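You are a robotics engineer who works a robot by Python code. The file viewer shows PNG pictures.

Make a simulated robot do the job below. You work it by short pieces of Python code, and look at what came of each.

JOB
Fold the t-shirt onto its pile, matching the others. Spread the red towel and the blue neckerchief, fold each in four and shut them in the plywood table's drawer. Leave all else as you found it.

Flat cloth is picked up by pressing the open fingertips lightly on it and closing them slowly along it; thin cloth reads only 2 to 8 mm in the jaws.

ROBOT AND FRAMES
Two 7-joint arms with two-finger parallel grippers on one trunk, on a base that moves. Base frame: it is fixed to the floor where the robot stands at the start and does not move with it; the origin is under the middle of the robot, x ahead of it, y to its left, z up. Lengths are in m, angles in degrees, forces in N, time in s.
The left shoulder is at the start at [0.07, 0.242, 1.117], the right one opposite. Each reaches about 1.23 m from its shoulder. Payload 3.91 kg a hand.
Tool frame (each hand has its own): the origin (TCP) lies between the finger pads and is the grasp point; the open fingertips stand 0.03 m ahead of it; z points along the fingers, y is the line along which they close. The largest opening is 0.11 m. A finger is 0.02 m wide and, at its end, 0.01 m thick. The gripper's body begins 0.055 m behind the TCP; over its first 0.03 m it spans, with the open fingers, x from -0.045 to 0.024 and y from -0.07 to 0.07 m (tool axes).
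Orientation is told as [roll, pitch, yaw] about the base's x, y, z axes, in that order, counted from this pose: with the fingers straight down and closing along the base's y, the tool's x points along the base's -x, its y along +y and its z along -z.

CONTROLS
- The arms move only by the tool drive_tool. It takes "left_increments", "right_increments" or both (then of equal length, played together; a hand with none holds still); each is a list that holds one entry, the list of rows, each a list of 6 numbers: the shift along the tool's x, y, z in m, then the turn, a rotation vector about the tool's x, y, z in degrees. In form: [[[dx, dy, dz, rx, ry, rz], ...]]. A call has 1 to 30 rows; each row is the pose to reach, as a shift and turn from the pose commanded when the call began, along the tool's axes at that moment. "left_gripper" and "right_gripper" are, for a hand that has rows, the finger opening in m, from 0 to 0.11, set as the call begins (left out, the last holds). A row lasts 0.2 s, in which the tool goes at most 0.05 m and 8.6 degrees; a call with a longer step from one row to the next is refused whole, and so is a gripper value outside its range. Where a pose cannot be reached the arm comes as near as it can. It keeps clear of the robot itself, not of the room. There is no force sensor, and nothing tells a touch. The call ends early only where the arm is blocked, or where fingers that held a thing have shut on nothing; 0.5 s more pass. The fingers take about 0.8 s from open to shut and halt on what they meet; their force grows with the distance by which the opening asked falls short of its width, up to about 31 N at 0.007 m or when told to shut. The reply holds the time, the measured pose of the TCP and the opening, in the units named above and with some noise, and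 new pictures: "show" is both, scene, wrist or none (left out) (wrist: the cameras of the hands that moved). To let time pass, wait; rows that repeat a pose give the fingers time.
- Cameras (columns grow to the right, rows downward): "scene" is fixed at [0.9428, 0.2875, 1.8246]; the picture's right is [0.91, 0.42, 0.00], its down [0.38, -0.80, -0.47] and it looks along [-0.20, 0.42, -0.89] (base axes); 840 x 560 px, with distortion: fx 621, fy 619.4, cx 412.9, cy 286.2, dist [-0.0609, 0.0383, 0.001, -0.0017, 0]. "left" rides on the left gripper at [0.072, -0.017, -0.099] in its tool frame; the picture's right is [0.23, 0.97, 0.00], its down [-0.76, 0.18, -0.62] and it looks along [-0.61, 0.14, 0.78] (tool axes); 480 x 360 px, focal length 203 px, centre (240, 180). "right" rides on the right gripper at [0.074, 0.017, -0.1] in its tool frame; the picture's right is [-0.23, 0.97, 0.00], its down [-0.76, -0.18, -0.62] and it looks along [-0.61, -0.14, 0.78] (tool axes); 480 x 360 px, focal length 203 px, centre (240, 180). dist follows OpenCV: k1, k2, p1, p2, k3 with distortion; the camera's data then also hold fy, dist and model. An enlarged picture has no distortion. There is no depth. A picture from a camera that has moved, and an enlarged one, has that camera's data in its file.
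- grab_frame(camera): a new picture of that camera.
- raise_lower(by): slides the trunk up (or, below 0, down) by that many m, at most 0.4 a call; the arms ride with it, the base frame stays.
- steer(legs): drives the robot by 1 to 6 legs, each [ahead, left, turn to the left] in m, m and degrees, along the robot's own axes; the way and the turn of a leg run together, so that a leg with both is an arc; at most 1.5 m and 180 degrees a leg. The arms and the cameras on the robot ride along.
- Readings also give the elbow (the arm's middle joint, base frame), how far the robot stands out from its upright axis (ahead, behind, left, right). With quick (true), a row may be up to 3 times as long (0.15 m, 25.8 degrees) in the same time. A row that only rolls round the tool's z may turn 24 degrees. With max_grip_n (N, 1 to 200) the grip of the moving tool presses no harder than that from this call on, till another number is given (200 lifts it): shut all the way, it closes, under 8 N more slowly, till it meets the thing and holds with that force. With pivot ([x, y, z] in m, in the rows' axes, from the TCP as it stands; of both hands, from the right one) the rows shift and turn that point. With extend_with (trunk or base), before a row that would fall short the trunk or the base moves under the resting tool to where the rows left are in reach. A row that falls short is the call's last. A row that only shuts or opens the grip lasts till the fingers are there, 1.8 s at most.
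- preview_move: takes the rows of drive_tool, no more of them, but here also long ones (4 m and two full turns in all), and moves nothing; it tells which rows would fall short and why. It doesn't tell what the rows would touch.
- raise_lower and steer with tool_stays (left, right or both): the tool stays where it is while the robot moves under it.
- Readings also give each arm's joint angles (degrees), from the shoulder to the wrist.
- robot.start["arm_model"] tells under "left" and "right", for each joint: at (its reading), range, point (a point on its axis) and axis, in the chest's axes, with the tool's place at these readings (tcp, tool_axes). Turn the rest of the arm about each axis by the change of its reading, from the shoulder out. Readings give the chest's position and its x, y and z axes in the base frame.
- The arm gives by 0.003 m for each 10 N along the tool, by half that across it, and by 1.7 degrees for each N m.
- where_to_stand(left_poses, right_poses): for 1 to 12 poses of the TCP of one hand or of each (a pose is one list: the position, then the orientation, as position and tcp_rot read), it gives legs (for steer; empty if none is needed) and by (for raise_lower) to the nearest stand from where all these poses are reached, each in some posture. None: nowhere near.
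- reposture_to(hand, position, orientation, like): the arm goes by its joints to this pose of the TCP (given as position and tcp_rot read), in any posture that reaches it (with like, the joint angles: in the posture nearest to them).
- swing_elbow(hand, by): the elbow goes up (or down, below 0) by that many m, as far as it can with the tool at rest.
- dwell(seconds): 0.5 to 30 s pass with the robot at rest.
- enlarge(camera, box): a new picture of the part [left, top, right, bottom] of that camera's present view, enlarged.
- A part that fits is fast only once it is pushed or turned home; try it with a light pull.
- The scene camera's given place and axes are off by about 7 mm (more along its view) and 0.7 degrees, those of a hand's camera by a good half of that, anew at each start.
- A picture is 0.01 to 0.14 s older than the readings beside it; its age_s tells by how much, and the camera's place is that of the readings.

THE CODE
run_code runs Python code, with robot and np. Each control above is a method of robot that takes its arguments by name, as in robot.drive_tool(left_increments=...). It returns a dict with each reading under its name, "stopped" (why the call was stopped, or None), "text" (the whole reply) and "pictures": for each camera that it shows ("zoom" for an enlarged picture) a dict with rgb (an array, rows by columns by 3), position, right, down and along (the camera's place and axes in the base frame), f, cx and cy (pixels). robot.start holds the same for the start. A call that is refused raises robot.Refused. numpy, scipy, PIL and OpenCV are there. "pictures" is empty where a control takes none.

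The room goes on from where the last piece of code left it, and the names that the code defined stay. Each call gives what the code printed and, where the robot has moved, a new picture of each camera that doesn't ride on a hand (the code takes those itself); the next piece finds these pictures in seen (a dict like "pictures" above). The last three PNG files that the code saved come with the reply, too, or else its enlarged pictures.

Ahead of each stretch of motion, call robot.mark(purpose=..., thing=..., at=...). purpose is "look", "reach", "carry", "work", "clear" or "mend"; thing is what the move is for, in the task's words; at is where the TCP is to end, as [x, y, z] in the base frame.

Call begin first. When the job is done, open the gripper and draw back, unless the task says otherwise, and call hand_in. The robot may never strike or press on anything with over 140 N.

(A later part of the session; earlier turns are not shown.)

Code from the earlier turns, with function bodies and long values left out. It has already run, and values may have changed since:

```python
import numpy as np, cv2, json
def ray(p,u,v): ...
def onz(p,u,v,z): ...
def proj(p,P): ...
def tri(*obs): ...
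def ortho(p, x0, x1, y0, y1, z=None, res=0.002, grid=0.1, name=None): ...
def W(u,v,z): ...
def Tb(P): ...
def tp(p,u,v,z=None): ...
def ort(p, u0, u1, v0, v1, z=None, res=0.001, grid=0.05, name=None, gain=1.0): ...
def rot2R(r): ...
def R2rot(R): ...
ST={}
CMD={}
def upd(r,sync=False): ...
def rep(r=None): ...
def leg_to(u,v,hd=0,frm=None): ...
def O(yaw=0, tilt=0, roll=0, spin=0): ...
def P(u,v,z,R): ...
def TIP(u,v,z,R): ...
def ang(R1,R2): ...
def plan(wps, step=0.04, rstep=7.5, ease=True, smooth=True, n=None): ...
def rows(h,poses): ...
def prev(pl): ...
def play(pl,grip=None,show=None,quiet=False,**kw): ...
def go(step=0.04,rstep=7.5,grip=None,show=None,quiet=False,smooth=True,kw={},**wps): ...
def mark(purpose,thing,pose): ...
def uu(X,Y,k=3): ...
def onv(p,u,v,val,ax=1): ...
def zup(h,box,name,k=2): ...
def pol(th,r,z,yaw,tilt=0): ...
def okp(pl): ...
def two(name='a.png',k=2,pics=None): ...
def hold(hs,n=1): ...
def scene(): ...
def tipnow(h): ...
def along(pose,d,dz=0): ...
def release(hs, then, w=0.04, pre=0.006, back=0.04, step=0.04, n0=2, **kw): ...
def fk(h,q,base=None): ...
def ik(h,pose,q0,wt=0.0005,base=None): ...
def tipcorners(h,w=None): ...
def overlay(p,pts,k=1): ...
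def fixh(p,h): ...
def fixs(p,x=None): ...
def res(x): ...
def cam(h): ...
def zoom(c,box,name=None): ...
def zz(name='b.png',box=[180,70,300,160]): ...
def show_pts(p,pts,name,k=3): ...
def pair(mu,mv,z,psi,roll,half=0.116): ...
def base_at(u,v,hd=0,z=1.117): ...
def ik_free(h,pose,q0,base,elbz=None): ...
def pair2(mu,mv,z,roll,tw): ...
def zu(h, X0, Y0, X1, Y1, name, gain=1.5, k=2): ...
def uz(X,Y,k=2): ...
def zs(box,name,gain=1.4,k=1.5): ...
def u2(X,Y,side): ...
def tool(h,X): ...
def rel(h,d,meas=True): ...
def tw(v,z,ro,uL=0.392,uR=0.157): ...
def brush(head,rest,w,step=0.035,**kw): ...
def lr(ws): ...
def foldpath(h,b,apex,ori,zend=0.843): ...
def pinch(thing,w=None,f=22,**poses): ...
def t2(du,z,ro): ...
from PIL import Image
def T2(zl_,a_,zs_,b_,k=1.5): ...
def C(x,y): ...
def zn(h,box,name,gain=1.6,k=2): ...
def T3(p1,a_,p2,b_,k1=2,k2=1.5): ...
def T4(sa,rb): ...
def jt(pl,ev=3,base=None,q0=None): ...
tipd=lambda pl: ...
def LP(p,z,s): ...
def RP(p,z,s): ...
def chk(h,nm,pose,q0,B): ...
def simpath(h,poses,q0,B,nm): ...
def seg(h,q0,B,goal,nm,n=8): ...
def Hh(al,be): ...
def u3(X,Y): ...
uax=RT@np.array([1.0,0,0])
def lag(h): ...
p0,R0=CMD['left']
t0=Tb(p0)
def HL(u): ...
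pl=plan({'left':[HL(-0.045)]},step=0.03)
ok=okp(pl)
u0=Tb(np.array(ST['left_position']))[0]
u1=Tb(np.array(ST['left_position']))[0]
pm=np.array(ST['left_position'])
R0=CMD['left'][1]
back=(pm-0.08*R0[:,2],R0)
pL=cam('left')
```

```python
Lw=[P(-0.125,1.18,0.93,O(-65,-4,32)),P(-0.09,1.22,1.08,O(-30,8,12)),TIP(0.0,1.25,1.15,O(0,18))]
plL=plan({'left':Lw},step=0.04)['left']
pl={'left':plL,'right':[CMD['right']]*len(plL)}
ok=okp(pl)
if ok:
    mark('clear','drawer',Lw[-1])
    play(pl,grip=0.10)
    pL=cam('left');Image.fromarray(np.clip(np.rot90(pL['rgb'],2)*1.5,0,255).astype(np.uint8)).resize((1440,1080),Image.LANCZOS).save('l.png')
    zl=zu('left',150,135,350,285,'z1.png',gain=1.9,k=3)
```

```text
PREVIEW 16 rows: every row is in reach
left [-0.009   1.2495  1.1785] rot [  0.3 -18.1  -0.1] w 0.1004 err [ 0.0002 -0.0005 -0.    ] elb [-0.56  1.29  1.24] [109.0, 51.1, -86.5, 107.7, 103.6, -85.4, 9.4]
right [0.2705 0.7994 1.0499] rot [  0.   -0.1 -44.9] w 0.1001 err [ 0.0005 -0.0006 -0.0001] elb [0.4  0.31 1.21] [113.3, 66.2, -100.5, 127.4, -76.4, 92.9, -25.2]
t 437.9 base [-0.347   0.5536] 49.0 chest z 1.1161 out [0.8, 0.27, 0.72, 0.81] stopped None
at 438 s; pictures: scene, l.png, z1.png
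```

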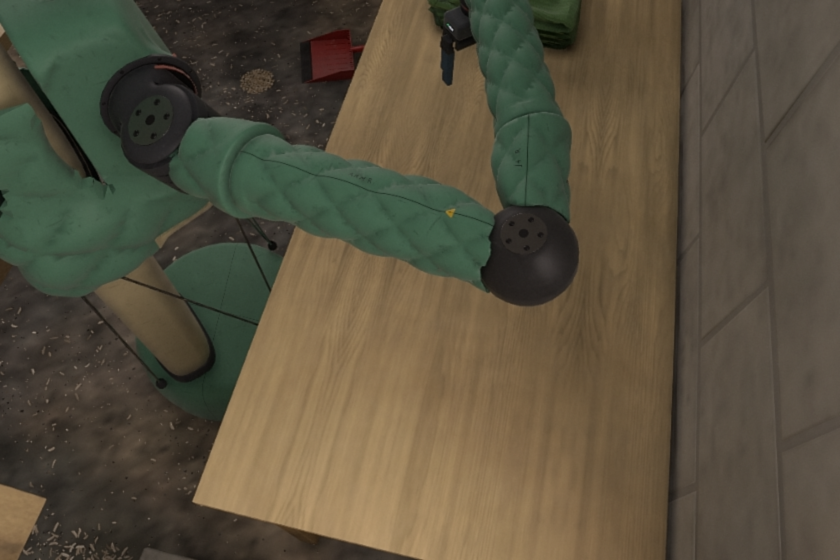

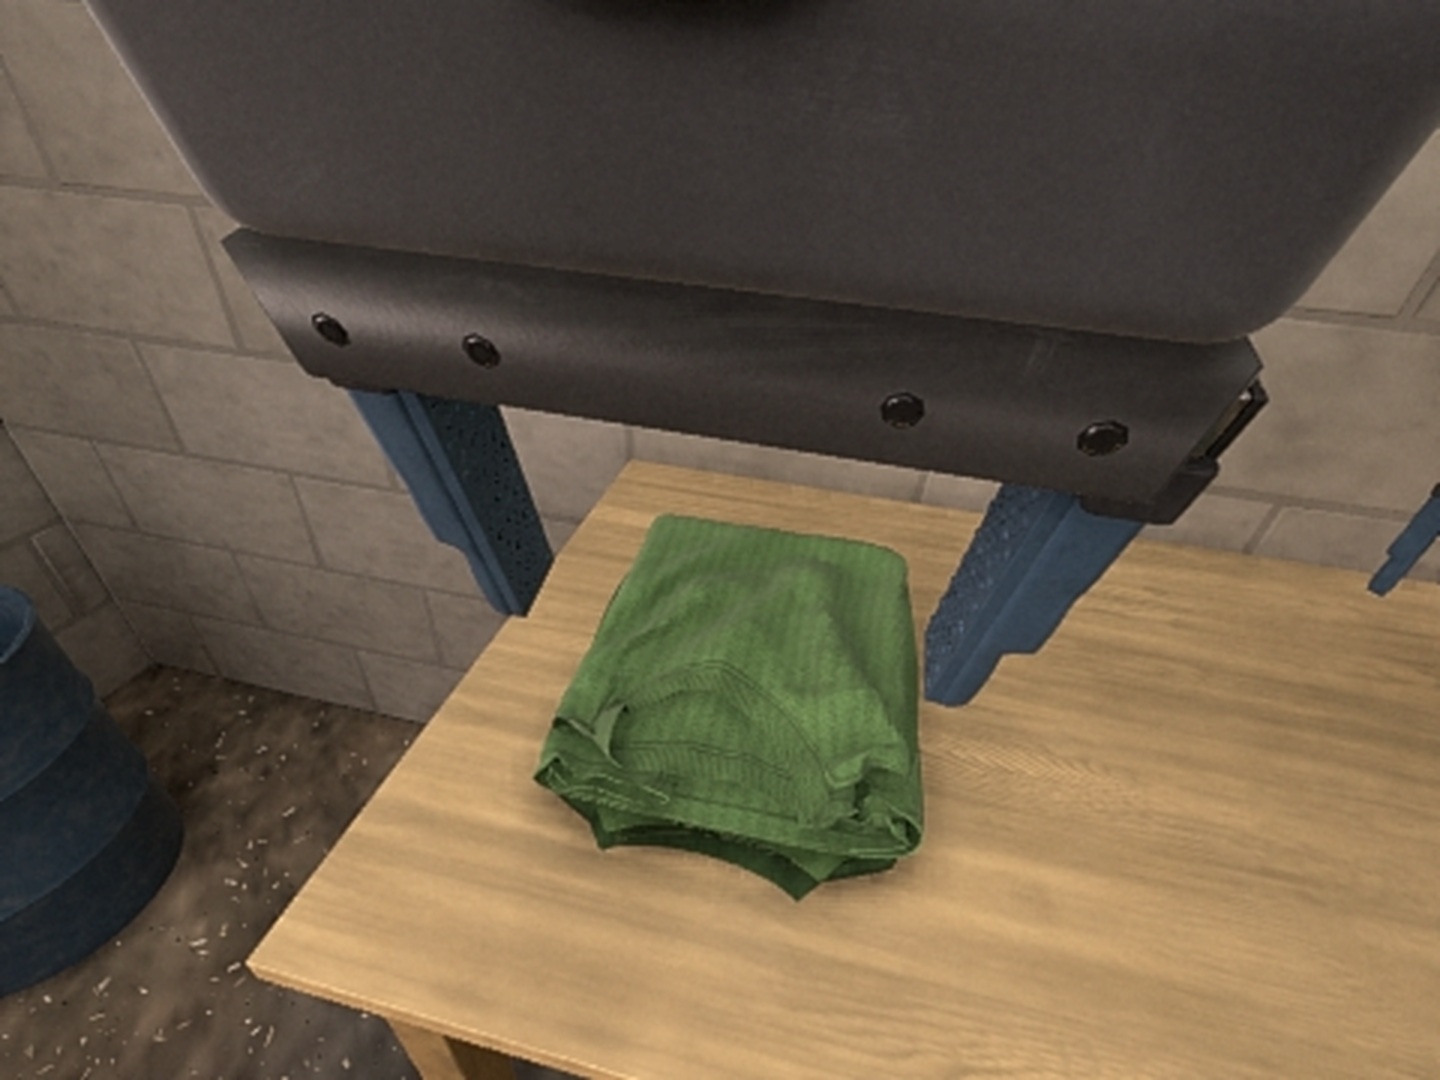

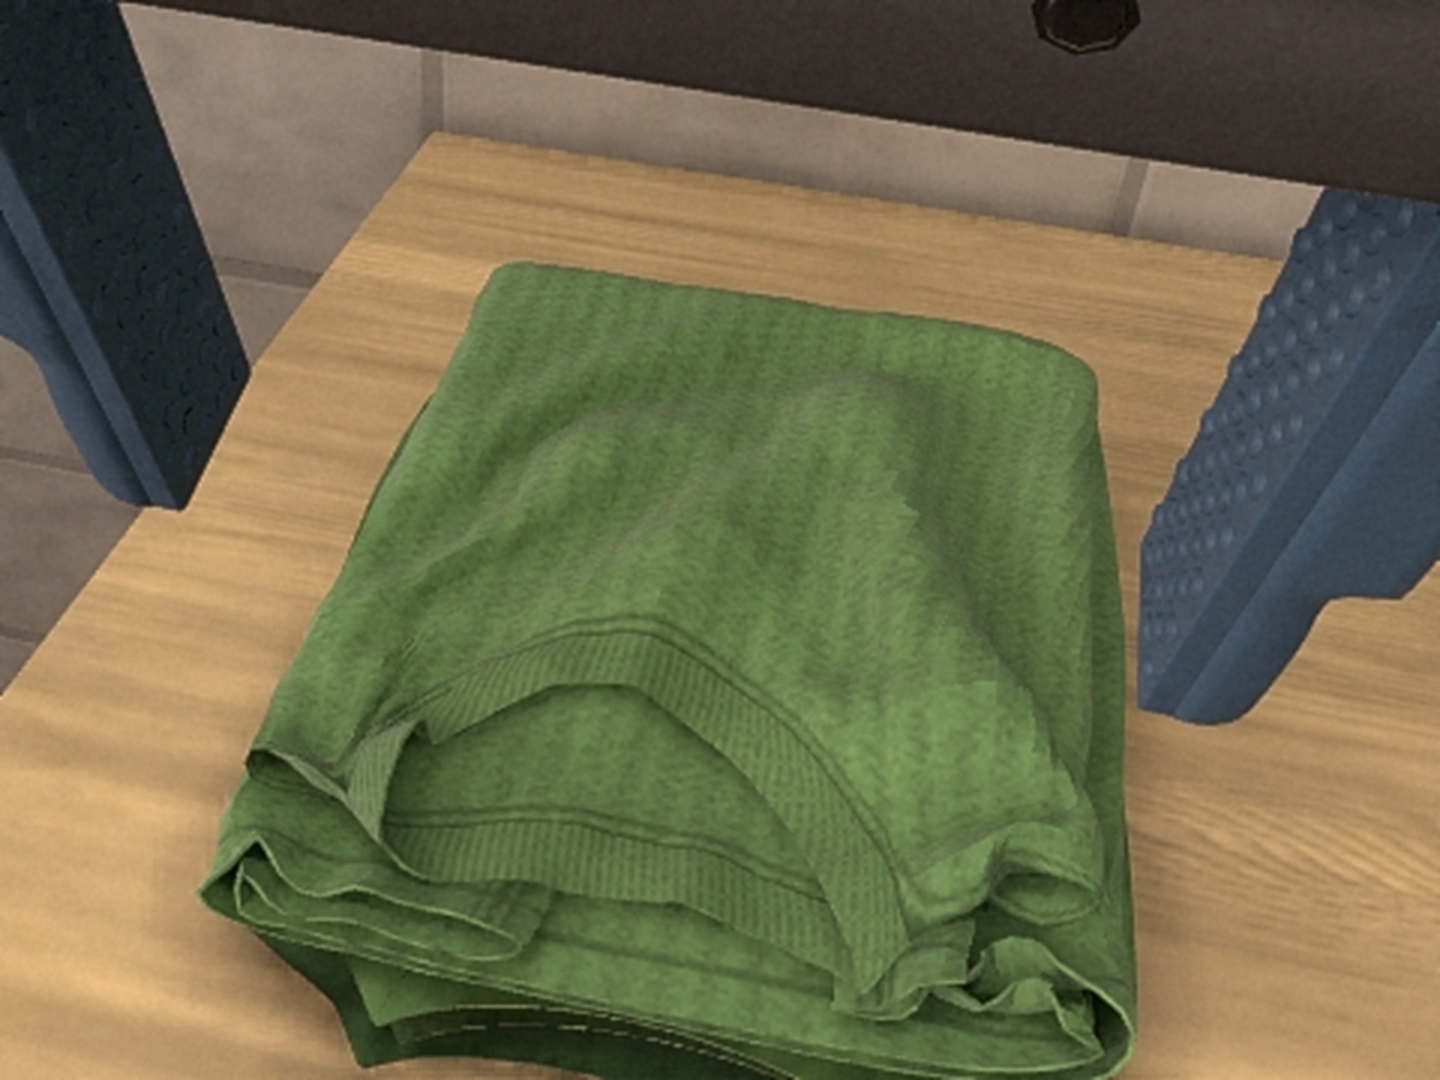

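```python
from PIL import Image
r = robot.grab_frame(camera="scene")
Image.fromarray(r["pictures"]["scene"]["rgb"]).save("final_scene.png")
print(r["text"][:1500])
```

```text
taken
at 438 s; pictures: final_scene.png
```

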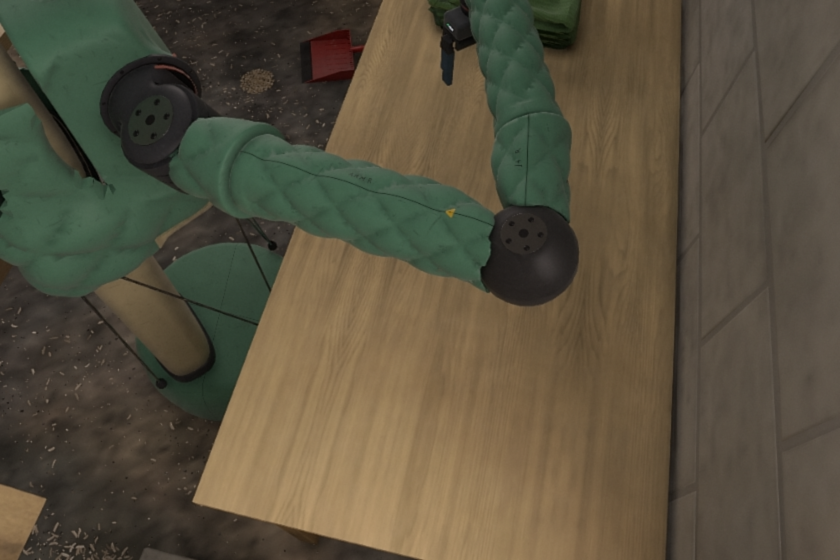

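Request:
hand_in()

```text
Handed in.
```

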